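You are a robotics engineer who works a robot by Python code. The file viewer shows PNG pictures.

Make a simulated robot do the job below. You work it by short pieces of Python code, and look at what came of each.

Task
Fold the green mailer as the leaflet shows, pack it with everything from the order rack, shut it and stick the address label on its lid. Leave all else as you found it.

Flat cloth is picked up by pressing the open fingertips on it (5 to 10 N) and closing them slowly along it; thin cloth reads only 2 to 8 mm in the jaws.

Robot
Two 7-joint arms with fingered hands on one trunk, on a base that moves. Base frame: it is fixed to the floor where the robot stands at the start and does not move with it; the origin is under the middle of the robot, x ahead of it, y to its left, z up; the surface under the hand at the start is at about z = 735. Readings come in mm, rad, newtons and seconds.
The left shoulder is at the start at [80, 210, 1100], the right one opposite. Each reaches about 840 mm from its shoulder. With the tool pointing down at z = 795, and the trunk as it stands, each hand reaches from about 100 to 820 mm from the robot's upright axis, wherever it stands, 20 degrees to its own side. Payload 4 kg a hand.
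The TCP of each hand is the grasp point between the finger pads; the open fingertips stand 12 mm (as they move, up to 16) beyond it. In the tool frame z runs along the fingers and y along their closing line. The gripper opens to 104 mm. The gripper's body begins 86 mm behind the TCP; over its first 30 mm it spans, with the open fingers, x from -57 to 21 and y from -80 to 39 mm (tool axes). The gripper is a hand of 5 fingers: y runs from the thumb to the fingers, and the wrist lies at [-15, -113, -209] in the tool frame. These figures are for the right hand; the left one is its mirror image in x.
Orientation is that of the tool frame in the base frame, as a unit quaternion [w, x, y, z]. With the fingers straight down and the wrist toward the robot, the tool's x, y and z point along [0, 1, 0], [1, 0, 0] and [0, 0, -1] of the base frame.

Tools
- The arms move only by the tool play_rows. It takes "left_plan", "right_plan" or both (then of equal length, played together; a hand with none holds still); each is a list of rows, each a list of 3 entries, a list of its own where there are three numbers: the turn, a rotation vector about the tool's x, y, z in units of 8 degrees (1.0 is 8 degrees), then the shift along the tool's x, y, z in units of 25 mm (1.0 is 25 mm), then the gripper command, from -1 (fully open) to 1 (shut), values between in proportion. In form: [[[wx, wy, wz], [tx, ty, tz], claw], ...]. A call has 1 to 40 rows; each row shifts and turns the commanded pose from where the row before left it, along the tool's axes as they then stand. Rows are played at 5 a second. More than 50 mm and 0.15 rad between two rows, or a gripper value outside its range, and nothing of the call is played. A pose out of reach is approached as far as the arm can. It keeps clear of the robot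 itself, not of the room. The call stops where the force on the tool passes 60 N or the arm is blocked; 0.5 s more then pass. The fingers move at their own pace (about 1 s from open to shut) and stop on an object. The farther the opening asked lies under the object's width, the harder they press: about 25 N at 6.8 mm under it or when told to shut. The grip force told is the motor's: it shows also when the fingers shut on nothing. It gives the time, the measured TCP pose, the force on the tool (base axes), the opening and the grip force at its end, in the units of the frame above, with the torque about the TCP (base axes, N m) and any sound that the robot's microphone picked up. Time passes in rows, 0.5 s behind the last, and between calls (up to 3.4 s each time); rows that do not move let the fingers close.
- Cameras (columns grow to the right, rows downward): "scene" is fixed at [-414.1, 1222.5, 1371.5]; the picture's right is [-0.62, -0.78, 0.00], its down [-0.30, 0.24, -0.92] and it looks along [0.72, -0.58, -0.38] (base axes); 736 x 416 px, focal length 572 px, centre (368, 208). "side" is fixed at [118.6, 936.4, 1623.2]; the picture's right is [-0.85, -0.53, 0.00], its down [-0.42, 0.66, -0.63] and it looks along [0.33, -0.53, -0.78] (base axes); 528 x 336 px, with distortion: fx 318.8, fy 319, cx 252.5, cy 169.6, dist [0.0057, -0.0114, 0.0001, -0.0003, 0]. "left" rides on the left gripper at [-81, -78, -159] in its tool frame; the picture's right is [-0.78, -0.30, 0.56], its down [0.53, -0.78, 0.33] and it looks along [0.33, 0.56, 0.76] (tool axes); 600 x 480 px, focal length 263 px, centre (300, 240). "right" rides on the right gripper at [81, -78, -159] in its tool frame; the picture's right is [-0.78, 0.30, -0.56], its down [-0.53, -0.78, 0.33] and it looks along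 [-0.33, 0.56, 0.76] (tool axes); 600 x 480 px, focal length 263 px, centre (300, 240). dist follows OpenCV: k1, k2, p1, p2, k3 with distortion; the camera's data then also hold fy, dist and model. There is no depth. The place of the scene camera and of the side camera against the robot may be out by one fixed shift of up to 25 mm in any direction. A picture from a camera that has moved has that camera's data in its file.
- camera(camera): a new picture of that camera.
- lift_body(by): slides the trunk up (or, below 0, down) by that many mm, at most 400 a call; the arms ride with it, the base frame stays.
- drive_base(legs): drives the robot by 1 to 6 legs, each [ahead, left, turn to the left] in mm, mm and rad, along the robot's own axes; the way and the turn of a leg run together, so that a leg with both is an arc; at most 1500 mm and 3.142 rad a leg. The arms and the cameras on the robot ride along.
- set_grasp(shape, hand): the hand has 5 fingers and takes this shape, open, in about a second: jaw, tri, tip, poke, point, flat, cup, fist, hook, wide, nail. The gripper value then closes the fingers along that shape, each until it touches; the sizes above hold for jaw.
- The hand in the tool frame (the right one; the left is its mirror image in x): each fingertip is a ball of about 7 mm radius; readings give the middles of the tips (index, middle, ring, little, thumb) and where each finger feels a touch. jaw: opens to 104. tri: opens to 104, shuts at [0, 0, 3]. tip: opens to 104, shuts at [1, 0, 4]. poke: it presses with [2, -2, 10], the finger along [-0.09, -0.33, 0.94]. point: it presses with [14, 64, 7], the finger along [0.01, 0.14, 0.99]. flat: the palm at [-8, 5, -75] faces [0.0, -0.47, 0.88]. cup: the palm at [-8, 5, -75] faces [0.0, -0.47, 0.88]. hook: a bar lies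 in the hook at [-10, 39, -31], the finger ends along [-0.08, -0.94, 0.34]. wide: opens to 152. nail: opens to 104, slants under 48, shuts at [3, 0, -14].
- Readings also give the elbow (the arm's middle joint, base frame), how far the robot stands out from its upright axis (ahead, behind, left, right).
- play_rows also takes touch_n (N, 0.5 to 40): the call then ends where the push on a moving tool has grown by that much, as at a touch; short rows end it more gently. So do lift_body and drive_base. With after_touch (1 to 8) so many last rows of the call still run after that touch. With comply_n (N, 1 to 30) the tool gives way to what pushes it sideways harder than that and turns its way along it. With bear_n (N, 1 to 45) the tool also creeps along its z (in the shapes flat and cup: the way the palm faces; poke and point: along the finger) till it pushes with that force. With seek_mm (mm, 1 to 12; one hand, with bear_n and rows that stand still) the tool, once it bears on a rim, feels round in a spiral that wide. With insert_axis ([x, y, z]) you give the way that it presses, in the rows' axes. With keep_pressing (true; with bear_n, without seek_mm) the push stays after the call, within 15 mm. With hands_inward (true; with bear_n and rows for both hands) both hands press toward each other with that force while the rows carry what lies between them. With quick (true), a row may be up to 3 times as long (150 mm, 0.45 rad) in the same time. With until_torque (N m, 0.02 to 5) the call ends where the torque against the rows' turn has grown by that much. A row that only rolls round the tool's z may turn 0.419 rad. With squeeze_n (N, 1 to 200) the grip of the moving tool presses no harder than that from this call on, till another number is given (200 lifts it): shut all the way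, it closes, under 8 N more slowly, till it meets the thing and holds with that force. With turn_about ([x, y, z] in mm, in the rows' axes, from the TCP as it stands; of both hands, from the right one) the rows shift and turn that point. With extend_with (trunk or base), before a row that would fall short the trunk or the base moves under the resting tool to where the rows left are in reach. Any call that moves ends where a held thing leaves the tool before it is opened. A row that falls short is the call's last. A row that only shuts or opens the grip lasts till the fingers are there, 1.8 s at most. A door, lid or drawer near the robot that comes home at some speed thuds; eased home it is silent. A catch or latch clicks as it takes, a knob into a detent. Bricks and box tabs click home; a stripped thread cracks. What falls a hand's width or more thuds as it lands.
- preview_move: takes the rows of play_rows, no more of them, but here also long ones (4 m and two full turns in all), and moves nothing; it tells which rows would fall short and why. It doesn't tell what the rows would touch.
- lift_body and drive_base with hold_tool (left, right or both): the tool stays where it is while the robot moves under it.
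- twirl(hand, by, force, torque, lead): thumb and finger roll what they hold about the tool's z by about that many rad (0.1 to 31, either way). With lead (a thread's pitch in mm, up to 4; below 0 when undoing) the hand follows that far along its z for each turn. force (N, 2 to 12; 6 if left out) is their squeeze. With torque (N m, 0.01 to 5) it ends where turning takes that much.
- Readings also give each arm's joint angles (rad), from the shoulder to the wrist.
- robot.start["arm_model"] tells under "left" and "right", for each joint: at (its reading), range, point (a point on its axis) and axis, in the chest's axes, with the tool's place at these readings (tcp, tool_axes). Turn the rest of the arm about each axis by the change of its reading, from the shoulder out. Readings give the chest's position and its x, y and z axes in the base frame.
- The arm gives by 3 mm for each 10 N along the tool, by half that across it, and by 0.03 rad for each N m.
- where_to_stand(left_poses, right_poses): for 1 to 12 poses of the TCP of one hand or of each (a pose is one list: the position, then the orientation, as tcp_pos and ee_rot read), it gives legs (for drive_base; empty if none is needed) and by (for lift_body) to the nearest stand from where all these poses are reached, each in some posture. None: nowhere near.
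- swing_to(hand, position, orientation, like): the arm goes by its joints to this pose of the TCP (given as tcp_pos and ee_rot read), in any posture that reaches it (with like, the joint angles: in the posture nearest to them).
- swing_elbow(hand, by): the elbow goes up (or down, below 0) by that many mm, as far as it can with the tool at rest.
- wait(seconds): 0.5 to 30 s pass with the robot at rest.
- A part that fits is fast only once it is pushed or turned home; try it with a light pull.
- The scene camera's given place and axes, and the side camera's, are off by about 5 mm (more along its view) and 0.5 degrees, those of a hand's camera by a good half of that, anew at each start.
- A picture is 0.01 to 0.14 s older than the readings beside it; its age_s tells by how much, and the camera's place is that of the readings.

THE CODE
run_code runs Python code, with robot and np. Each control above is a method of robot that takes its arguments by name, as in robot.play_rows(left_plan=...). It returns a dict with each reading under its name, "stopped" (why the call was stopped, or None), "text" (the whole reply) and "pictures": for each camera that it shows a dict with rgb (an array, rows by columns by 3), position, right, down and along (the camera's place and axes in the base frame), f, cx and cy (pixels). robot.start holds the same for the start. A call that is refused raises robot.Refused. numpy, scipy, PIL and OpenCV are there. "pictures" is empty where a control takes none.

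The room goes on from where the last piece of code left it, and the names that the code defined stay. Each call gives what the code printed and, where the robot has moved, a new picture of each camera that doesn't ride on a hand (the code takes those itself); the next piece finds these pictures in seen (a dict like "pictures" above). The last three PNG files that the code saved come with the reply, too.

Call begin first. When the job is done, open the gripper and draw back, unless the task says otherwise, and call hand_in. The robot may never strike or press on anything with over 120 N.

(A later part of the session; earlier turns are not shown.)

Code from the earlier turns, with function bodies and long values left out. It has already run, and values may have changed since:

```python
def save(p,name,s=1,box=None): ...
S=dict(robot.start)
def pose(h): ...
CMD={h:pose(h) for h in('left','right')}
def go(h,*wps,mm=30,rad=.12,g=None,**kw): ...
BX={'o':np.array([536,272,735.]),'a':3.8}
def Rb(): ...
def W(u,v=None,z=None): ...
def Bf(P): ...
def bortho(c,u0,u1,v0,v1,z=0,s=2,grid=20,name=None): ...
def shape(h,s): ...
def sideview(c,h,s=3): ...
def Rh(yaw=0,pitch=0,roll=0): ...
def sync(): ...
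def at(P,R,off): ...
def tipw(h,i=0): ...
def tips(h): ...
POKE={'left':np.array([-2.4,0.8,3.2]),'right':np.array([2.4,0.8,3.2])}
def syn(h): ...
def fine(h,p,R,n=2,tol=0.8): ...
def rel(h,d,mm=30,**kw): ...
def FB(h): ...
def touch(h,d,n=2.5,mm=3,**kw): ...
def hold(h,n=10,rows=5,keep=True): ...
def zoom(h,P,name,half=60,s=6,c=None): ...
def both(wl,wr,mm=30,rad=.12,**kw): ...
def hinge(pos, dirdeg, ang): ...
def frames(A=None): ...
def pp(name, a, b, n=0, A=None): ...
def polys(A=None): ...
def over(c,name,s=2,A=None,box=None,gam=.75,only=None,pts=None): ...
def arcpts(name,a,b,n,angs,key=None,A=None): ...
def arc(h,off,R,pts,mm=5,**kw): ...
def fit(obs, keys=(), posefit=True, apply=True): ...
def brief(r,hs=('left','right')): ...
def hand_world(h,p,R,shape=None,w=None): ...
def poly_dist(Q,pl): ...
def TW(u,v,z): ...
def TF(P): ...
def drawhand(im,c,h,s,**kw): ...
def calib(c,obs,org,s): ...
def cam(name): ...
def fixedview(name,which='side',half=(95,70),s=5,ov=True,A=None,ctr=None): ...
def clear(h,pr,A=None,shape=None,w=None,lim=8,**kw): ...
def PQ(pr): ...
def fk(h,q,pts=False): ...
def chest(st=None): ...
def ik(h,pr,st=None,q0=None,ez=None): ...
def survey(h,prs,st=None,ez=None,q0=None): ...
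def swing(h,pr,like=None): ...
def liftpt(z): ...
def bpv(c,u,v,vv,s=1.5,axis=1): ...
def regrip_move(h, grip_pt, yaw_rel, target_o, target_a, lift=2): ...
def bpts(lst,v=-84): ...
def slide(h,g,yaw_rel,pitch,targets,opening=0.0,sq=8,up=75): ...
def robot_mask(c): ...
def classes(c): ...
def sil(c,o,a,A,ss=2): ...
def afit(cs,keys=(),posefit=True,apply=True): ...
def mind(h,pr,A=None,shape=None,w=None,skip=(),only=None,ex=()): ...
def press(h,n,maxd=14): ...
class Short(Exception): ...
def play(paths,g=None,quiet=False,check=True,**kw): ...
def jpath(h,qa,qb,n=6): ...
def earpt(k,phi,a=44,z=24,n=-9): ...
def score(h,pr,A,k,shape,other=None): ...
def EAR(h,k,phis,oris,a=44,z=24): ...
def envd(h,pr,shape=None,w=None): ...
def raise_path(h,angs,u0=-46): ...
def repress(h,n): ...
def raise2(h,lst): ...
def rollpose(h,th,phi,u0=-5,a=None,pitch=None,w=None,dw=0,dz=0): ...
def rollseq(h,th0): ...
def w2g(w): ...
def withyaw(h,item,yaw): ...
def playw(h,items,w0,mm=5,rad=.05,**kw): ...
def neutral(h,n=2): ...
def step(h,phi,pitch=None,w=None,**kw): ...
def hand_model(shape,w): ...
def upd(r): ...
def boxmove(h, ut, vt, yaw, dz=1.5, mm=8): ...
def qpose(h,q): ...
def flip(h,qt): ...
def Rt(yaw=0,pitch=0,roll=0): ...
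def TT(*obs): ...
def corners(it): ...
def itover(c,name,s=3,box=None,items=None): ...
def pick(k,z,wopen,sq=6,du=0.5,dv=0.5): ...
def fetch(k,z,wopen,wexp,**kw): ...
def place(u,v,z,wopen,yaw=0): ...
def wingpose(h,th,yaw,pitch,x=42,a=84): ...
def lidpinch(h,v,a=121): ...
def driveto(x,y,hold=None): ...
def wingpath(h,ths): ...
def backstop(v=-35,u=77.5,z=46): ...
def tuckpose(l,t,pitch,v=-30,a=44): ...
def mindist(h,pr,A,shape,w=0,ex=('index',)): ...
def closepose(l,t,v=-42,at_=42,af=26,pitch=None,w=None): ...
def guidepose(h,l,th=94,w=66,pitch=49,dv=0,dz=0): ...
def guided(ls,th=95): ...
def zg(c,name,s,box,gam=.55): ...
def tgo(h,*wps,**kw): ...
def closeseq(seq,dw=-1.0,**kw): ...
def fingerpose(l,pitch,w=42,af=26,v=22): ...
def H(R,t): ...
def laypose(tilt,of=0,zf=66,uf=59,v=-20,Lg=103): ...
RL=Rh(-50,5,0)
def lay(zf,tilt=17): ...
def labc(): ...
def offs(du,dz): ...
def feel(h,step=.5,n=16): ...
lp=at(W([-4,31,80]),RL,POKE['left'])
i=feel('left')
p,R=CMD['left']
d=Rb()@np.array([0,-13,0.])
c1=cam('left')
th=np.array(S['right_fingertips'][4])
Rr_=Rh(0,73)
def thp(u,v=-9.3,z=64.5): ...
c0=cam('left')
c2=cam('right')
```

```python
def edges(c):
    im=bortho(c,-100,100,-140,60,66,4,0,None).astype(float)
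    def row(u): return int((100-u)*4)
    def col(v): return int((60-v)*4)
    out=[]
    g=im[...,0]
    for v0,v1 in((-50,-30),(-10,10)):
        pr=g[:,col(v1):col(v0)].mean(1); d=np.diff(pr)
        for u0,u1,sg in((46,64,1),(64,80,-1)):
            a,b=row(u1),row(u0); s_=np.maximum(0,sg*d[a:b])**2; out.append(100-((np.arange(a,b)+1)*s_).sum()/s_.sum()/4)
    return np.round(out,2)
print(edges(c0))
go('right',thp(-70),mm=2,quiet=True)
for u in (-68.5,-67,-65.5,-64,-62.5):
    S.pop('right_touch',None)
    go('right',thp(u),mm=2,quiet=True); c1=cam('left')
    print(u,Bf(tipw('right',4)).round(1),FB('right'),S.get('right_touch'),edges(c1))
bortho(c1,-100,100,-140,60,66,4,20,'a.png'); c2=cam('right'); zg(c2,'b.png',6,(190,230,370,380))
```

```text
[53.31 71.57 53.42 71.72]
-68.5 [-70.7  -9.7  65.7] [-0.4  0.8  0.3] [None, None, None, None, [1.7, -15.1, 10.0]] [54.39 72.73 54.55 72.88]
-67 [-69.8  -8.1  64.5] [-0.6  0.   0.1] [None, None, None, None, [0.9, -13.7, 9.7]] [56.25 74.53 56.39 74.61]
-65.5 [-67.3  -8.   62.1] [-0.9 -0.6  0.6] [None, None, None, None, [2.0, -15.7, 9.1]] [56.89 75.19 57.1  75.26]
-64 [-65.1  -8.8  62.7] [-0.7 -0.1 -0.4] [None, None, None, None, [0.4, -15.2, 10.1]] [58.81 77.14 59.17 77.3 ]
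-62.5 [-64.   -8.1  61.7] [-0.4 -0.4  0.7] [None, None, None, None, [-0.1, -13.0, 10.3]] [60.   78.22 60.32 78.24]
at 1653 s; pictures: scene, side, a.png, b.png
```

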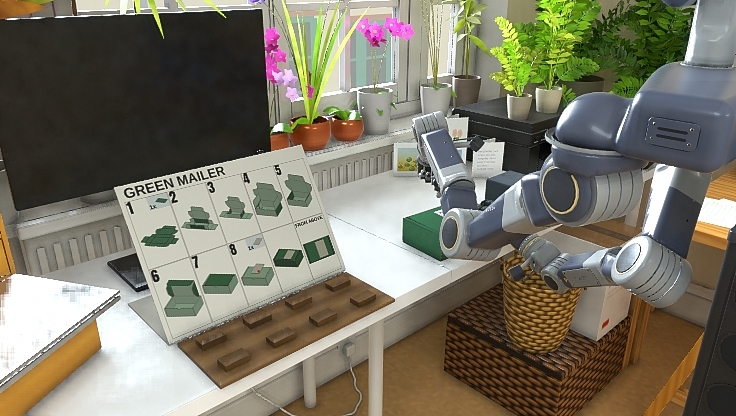

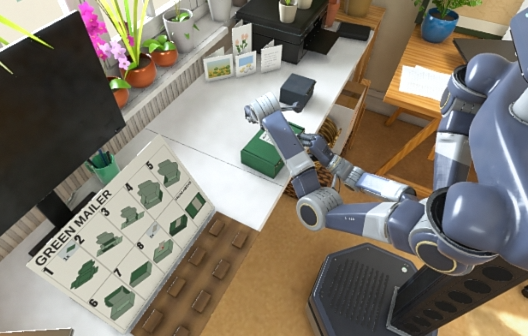

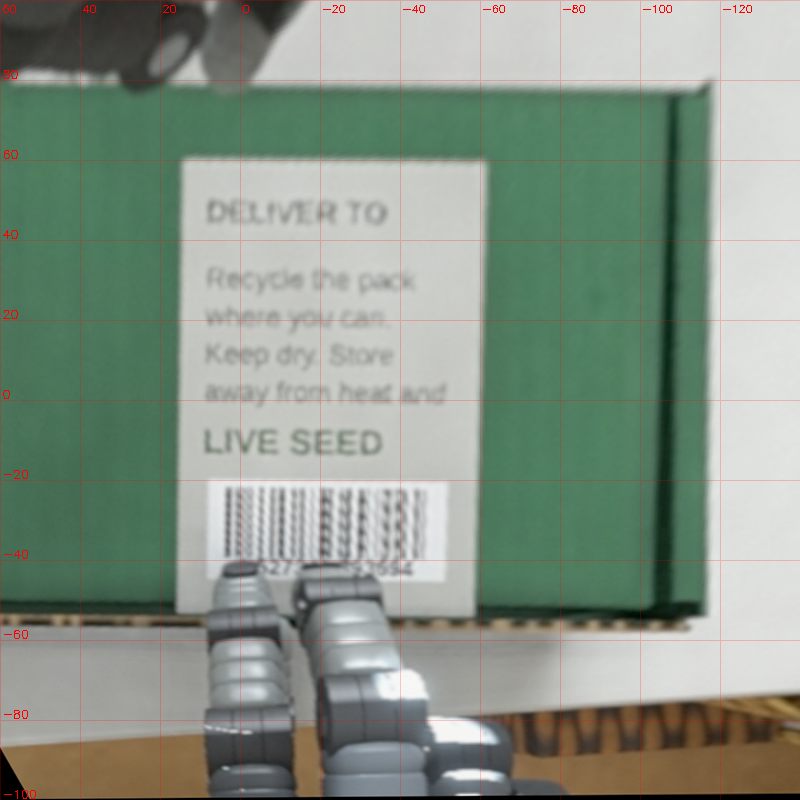

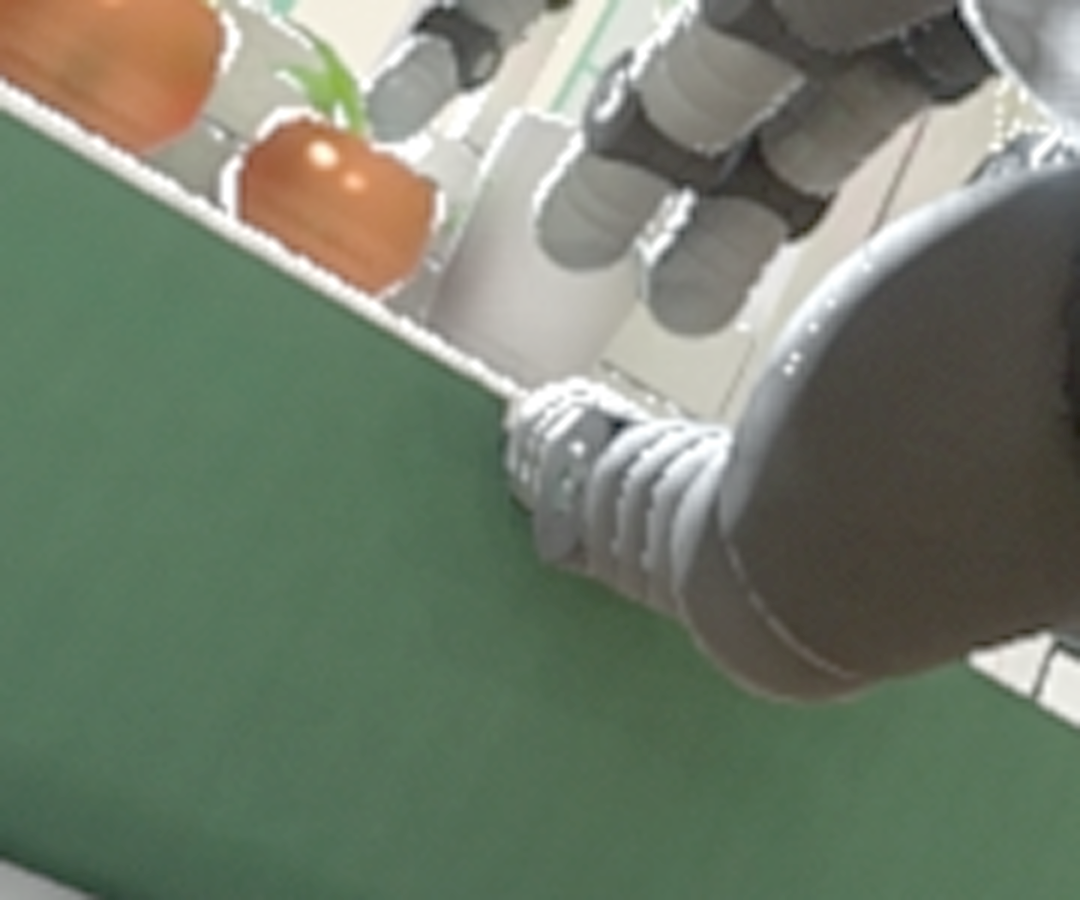

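```python
syn('left')
b1=at(W([97,-9,95]),RL,POKE['left']); b2=at(W([94,-9,58]),RL,POKE['left'])
o0=BX['o'].copy(); BX['o']=o0+Rb()@np.array([8.5,-8,0])
b1=at(W([90,-1,100]),RL,POKE['left']); b2=at(W([86,-1,58]),RL,POKE['left']); b3=at(W([77,-1,58]),RL,POKE['left'])
print(clear('left',b2,shape='poke',lim=15),'|',clear('left',b3,shape='poke',lim=15))
go('left',b1,b2,mm=10,quiet=True); fine('left',*b2)
for i in range(12):
    S.pop('left_touch',None); rel('left',[-1,0,0],quiet=True)
    if S.get('left_touch'): break
print(i,Bf(tipw('left')).round(1),S.get('left_touch'),FB('left'),FB('right'))
c0=cam('left'); bortho(c0,-100,100,-140,60,66,4,20,'a.png');
```

```text
b/index:9 l/index:10 | b/index:-0 l/index:1
9 [78.9 -3.4 60.7] [[-6.8, -2.9, 3.4], None, None, None, None] [-0.1 -0.3  1. ] [0.1 0.1 0.1]
at 1663 s; pictures: scene, side, a.png
```

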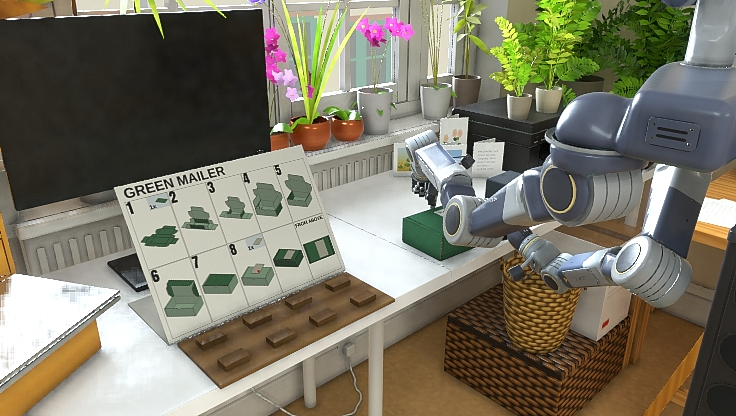

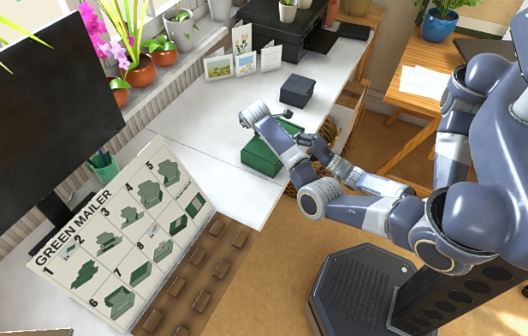

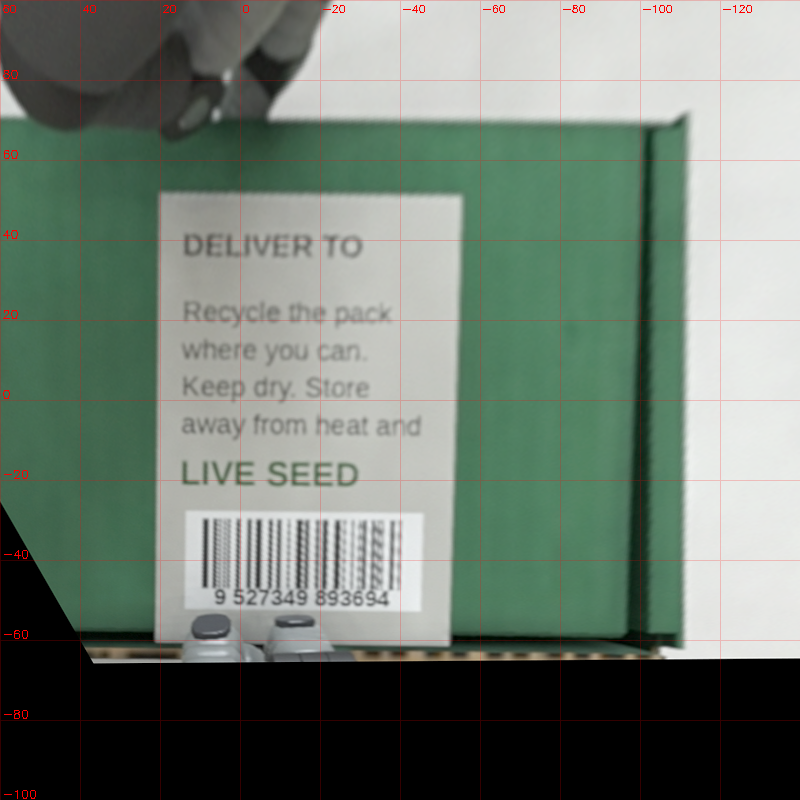

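```python
def edges2(c):
    im=bortho(c,-100,100,-140,60,66,4,0,None).astype(float); g=im[...,0]; out=[]
    pr=g[:,int((60+25)*4):int((60+48)*4)].mean(1); d=np.diff(pr)
    for u0,u1,sg in((44,62,1),(62,80,-1)):
        a,b=int((100-u1)*4),int((100-u0)*4); s_=np.maximum(0,sg*d[a:b])**2; out.append(100-((np.arange(a,b)+1)*s_).sum()/s_.sum()/4)
    return np.round(out,2),round(out[1]-out[0],2)
print(edges2(c0))
for i in range(7):
    S.pop('right_touch',None)
    rel('right',[1,0,0],quiet=True); r=upd(robot.wait(seconds=.6)); c1=cam('left'); f=FB('right')
    print(i,Bf(tipw('right',4)).round(1),f,FB('left'),S.get('right_touch'),edges2(c1))
    if f[0]<-3.6: break
bortho(c1,-100,100,-140,60,66,4,20,'a.png');
```

```text
(array([51.4, 69.9]), np.float64(18.5))
0 [-69.9  -0.8  64.1] [-2.5  0.5 -0.1] [ 1.9  0.7 -0.2] [None, None, None, None, [0.0, -12.9, 10.5]] (array([51.72, 70.2 ]), np.float64(18.48))
1 [-69.4  -1.6  63.6] [-0.9  0.2  1. ] [ 2.7 -0.3  0.4] [None, None, None, None, [0.1, -13.3, 10.5]] (array([52.54, 70.99]), np.float64(18.45))
2 [-68.6  -1.3  65.1] [-2.7 -0.4  1.8] [ 3.1  0.2 -0.1] [None, None, None, None, [-0.3, -12.2, 9.3]] (array([52.94, 71.42]), np.float64(18.48))
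3 [-69.7   0.1  64.5] [-3.7  0.7  1. ] [ 3.4 -0.1  0.1] [None, None, None, None, [0.0, -12.8, 9.8]] (array([53.54, 72.  ]), np.float64(18.46))
at 1668 s; pictures: scene, side, a.png
```

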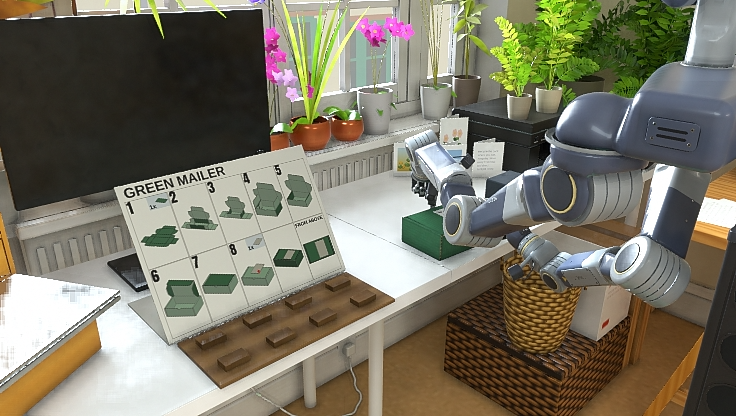

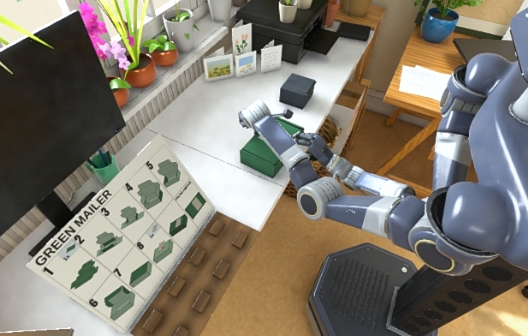

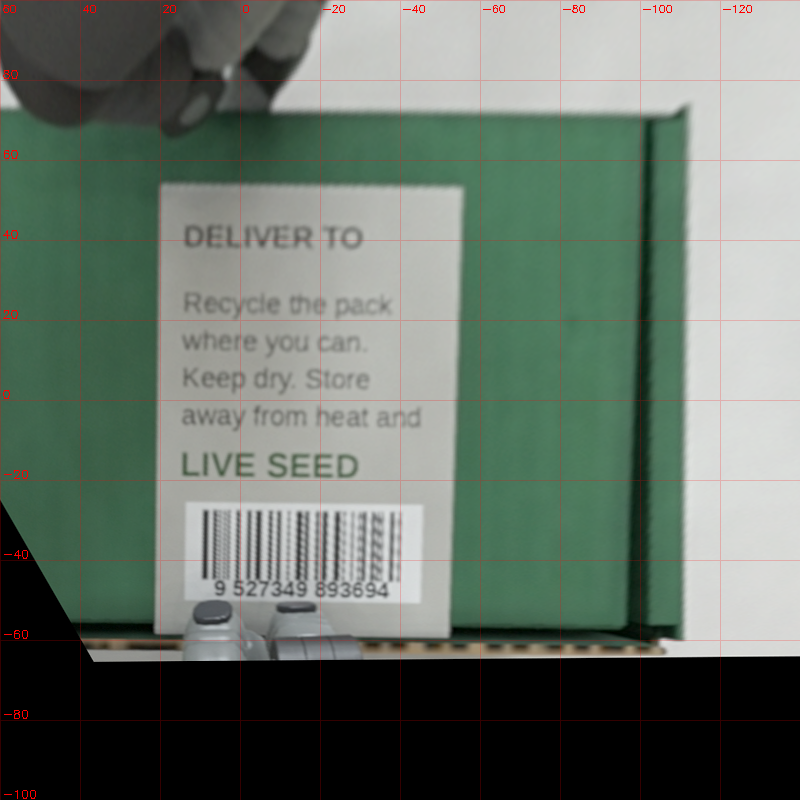

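```python
go('right',(CMD['right'][0]+Rb()@np.array([-10,0,0.]),CMD['right'][1]),mm=3,quiet=True)
syn('left'); rel('left',[8,0,0],mm=4,quiet=True); rel('left',[0,0,45],quiet=True)
syn('right'); rel('right',[-15,0,25],quiet=True); go('right',at(W([-90,-190,150]),Rh(0,70),[0,0,3]),quiet=True)
lo=at(W([50,5,112]),RL,POKE['left']); go('left',lo,quiet=True); fine('left',*lo)
c1=cam('left'); bortho(c1,-100,100,-140,140,66,4,20,'a.png'); print(edges2(c1))
```

```text
(array([49.39, 67.82]), np.float64(18.43))
at 1676 s; pictures: scene, side, a.png
```

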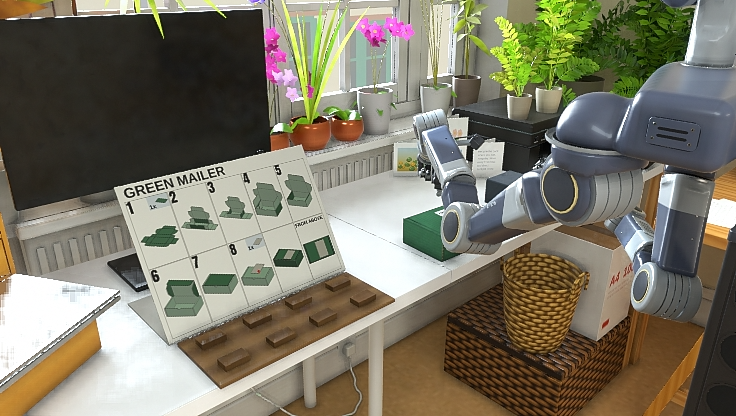

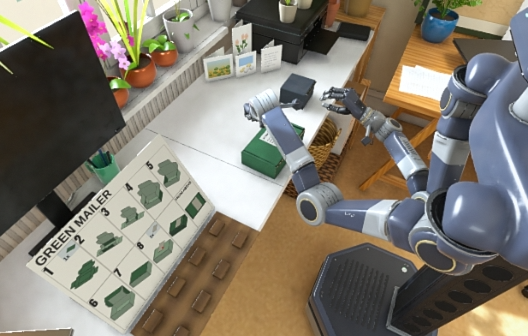

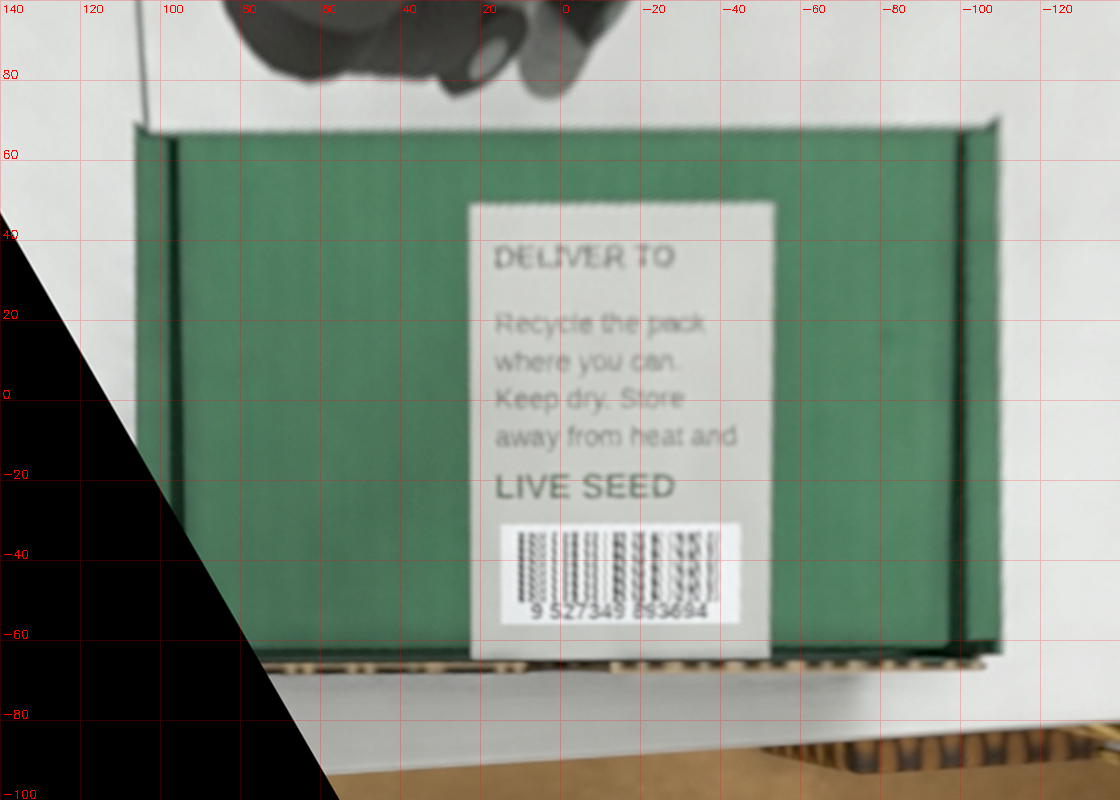

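```python
pts=[(-7,-15),(37,-15),(37,11),(-7,11),(-48,11),(-48,-15),(-48,-41),(-7,-41),(37,-41)]
for u,v in pts:
    zt=73+.04*(u+7)
    a=at(W([u,v,zt+14]),RL,POKE['left']); b=at(W([u,v,zt+5]),RL,POKE['left'])
    go('left',a,b,mm=15,quiet=True); fine('left',*b)
    for i in range(14):
        rel('left',[0,0,-1.0 if i>2 else -1.5],quiet=True)
        if FB('left')[2]>5.2: break
    upd(robot.wait(seconds=1)); print(u,v,FB('left'),Bf(tipw('left')).round(1))
    rel('left',[0,0,15],mm=5,quiet=True); syn('left')
go('left',lo,quiet=True); fine('left',*lo)
c1=cam('left'); bortho(c1,-100,100,-140,140,66,4,20,'a.png'); print(edges2(c1)); save(c1,'b.png',2)
```

```text
-7 -15 [-0.  -0.8  6.2] [ -7.2 -14.   73. ]
37 -15 [0.9 0.7 5.7] [ 39.1 -13.5  73.7]
37 11 [-1.3  1.4  5.7] [36.  10.9 73.6]
-7 11 [-1.3 -0.2  8.1] [-7.2  9.7 71.9]
-48 11 [0.2 1.3 6.6] [-49.8  11.   71.7]
-48 -15 [-1.1  0.2  5.7] [-46.4 -12.4  71.4]
-48 -41 [ 0.1 -0.4  5.9] [-48.  -40.4  71. ]
-7 -41 [0.1 0.4 6.4] [ -6.3 -39.2  72.8]
37 -41 [-0.8  0.1  5.7] [ 35.3 -39.   73.4]
(array([49.27, 67.57]), np.float64(18.29))
at 1759 s; pictures: scene, side, a.png, b.png
```

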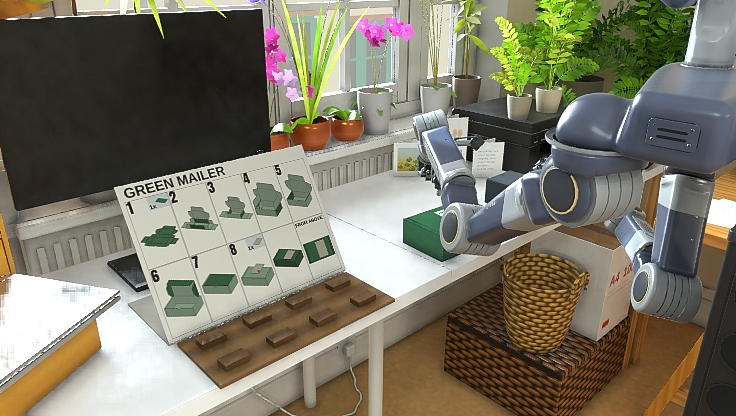

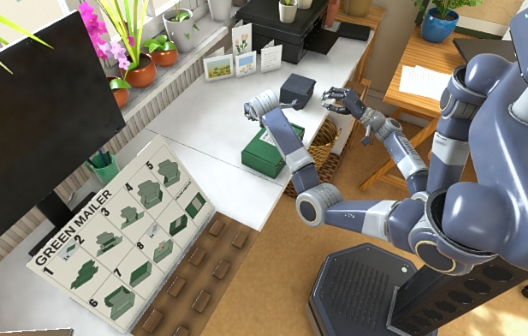

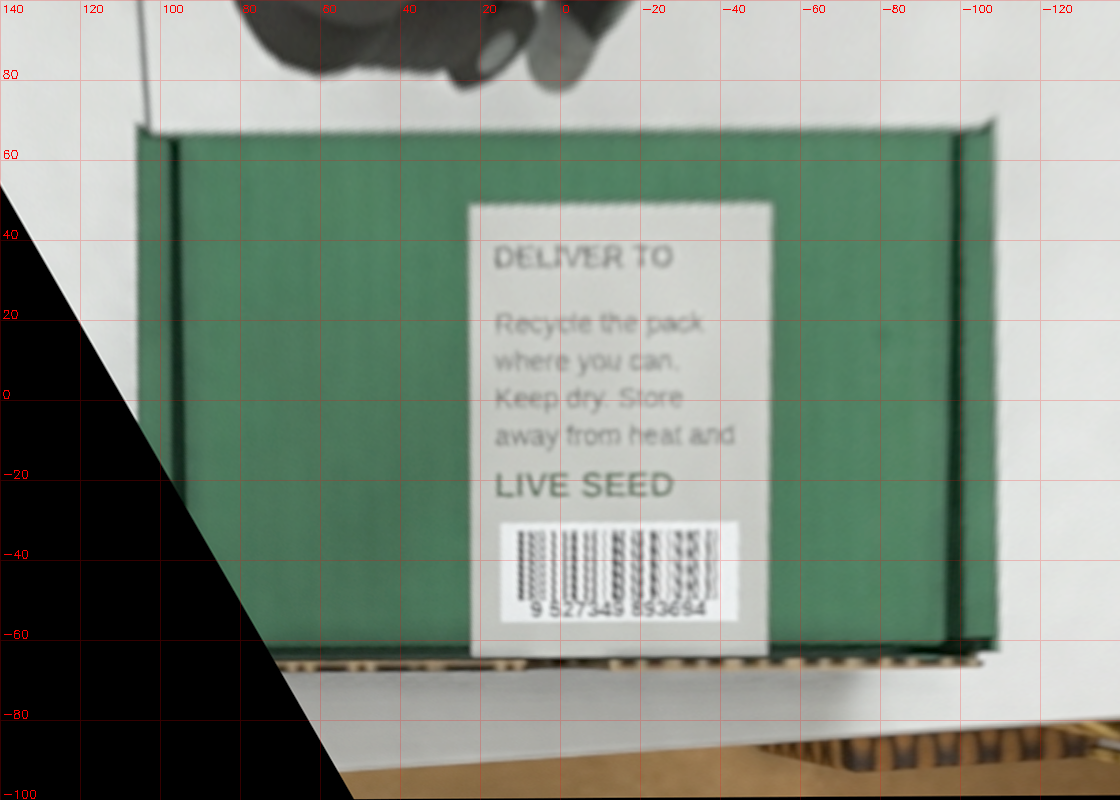

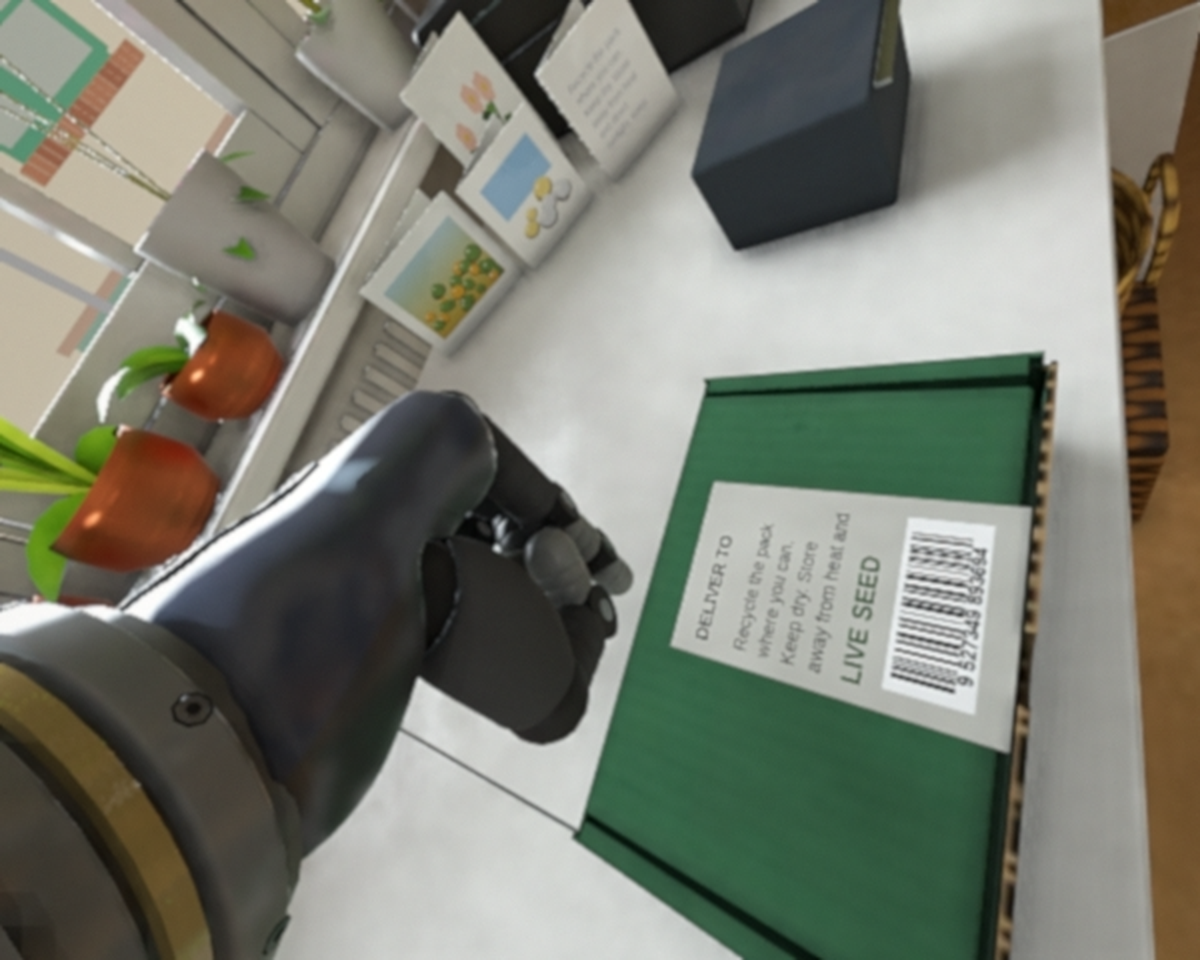

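```python
sync()
rel('left',[0,20,70],quiet=True)
r=upd(robot.lift_body(by=100)); sync(); print(r['stopped'])
shape('left','jaw'); shape('right','jaw'); sync()
driveto(-200,300)
r=upd(robot.wait(seconds=10)); sync(); tips('left'); tips('right'); print(S['left_width'],S['right_width'])
print(robot.start['pictures'].keys())
c3=cam('side'); c4=cam('scene')
for c,n,f in((c3,'side','a.png'),(c4,'scene','b.png')):
    s0=robot.start['pictures'][n]['rgb']
    save(np.vstack([s0,c['rgb']]),f,1.6 if n=='side' else 1.4)
c1=cam('left'); save(c1,'c.png',1.5)
```

```text
None
[-205.4, 302.9, 0.073] [-197.4, 301.6, 1198.1] None
left tips B: [[-6.2, -38.2, 287.7], [8.4, -30.1, 287.3], [19.9, -19.6, 291.7], [30.2, -7.1, 310.4], [-76.6, 54.5, 279.6]] elbow [124.6, 463.4, 1056.1] q [-0.288, 1.143, -0.267, 0.977, 0.552, -1.398, -0.368]
right tips B: [[-159.8, -199.0, 303.2], [-158.6, -216.2, 304.1], [-161.6, -233.7, 305.6], [-181.6, -248.2, 310.0], [-200.9, -204.7, 193.7]] elbow [-158.3, 231.1, 935.2] q [1.33, -0.457, -0.461, 1.97, 1.782, -0.867, -1.859]
101.6 102.0
dict_keys(['scene', 'right', 'left', 'side'])
at 1775 s; pictures: scene, side, a.png, b.png, c.png
```

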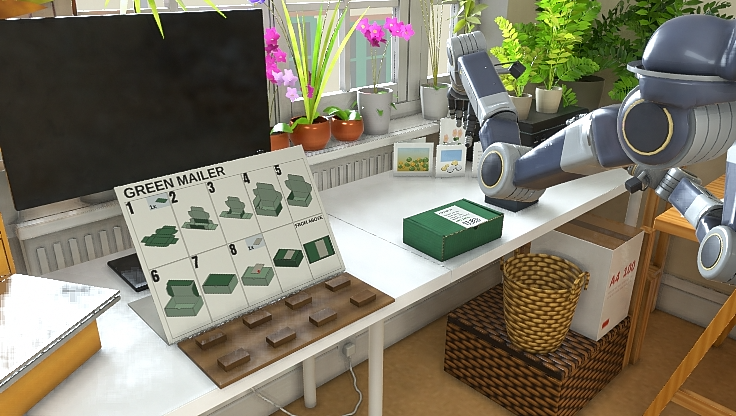

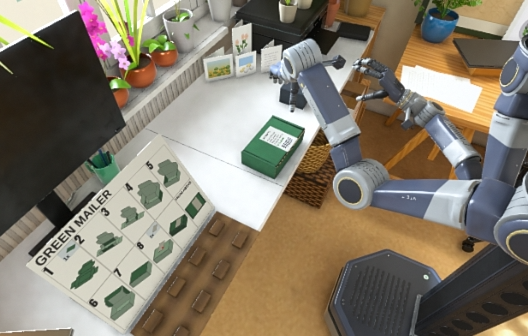

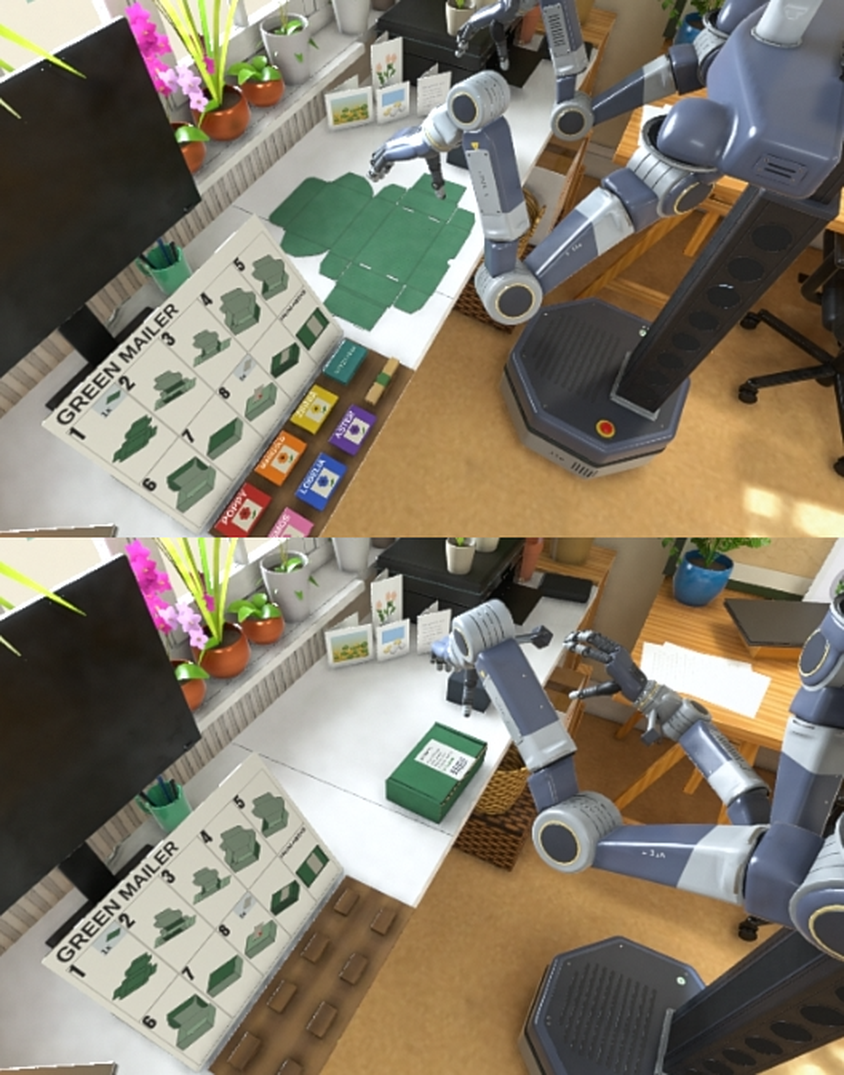

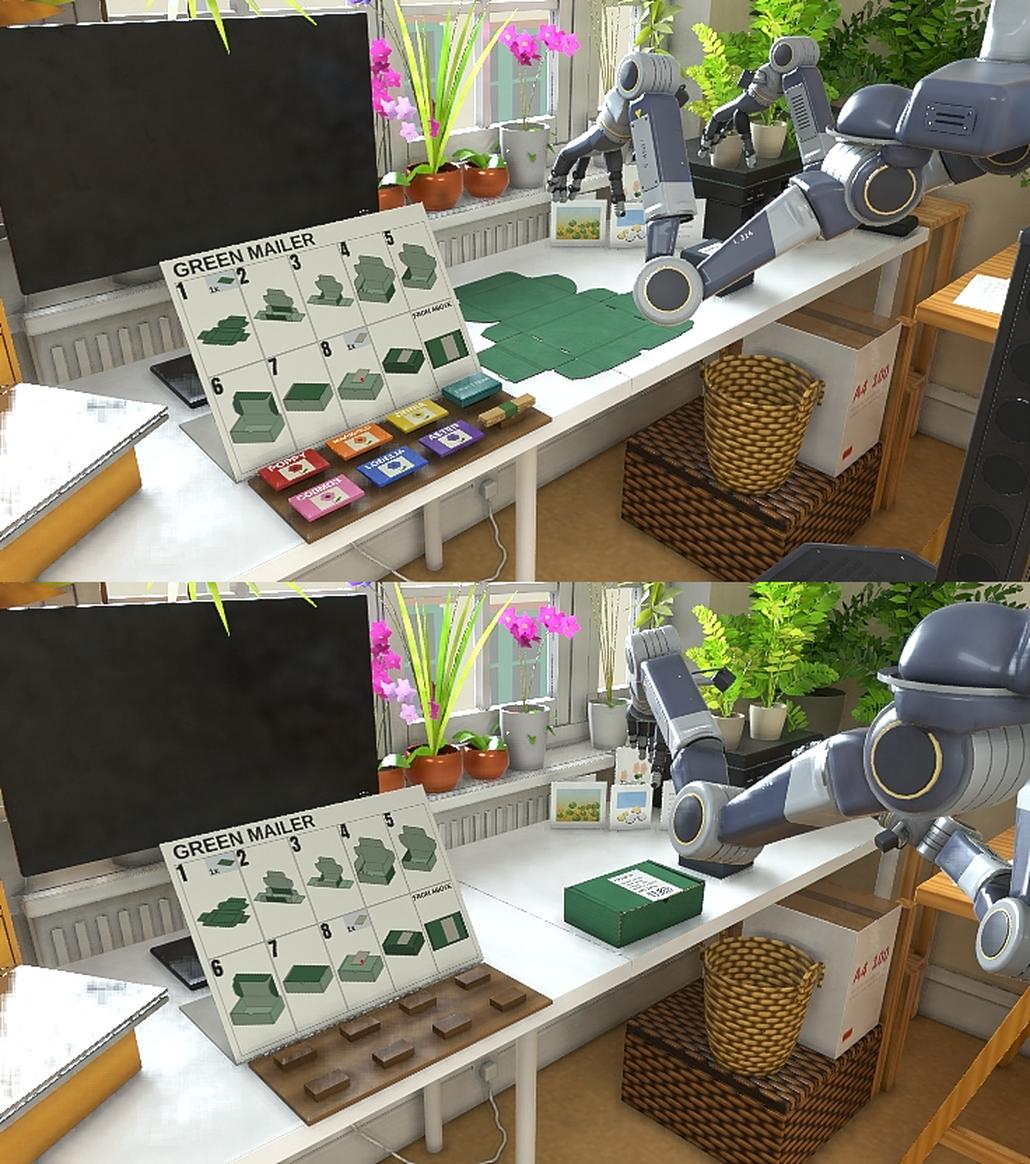

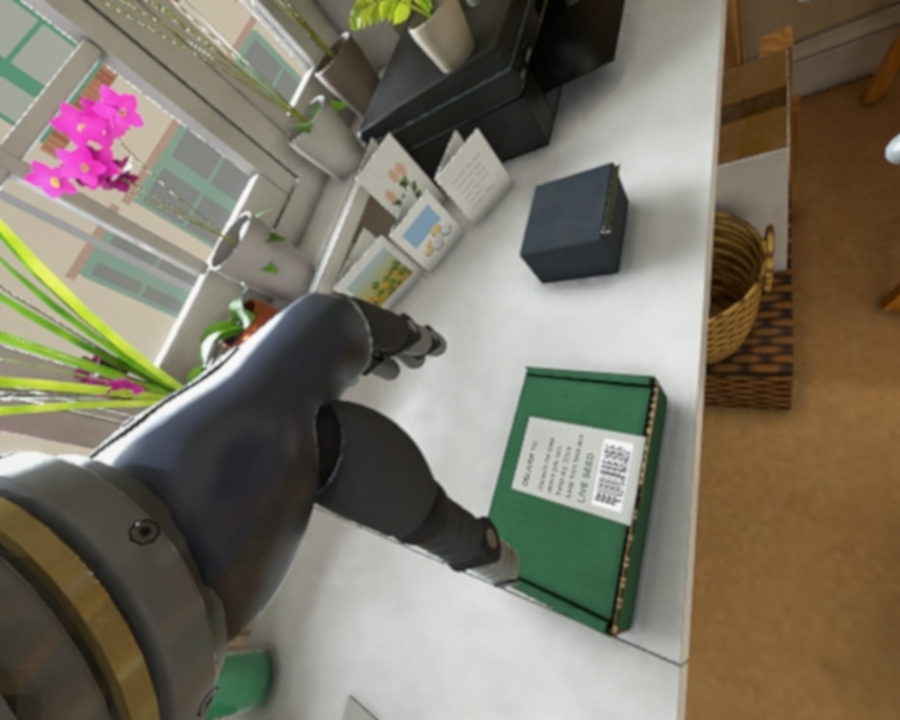

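Request:
hand_in()

```text
Handed in.
```

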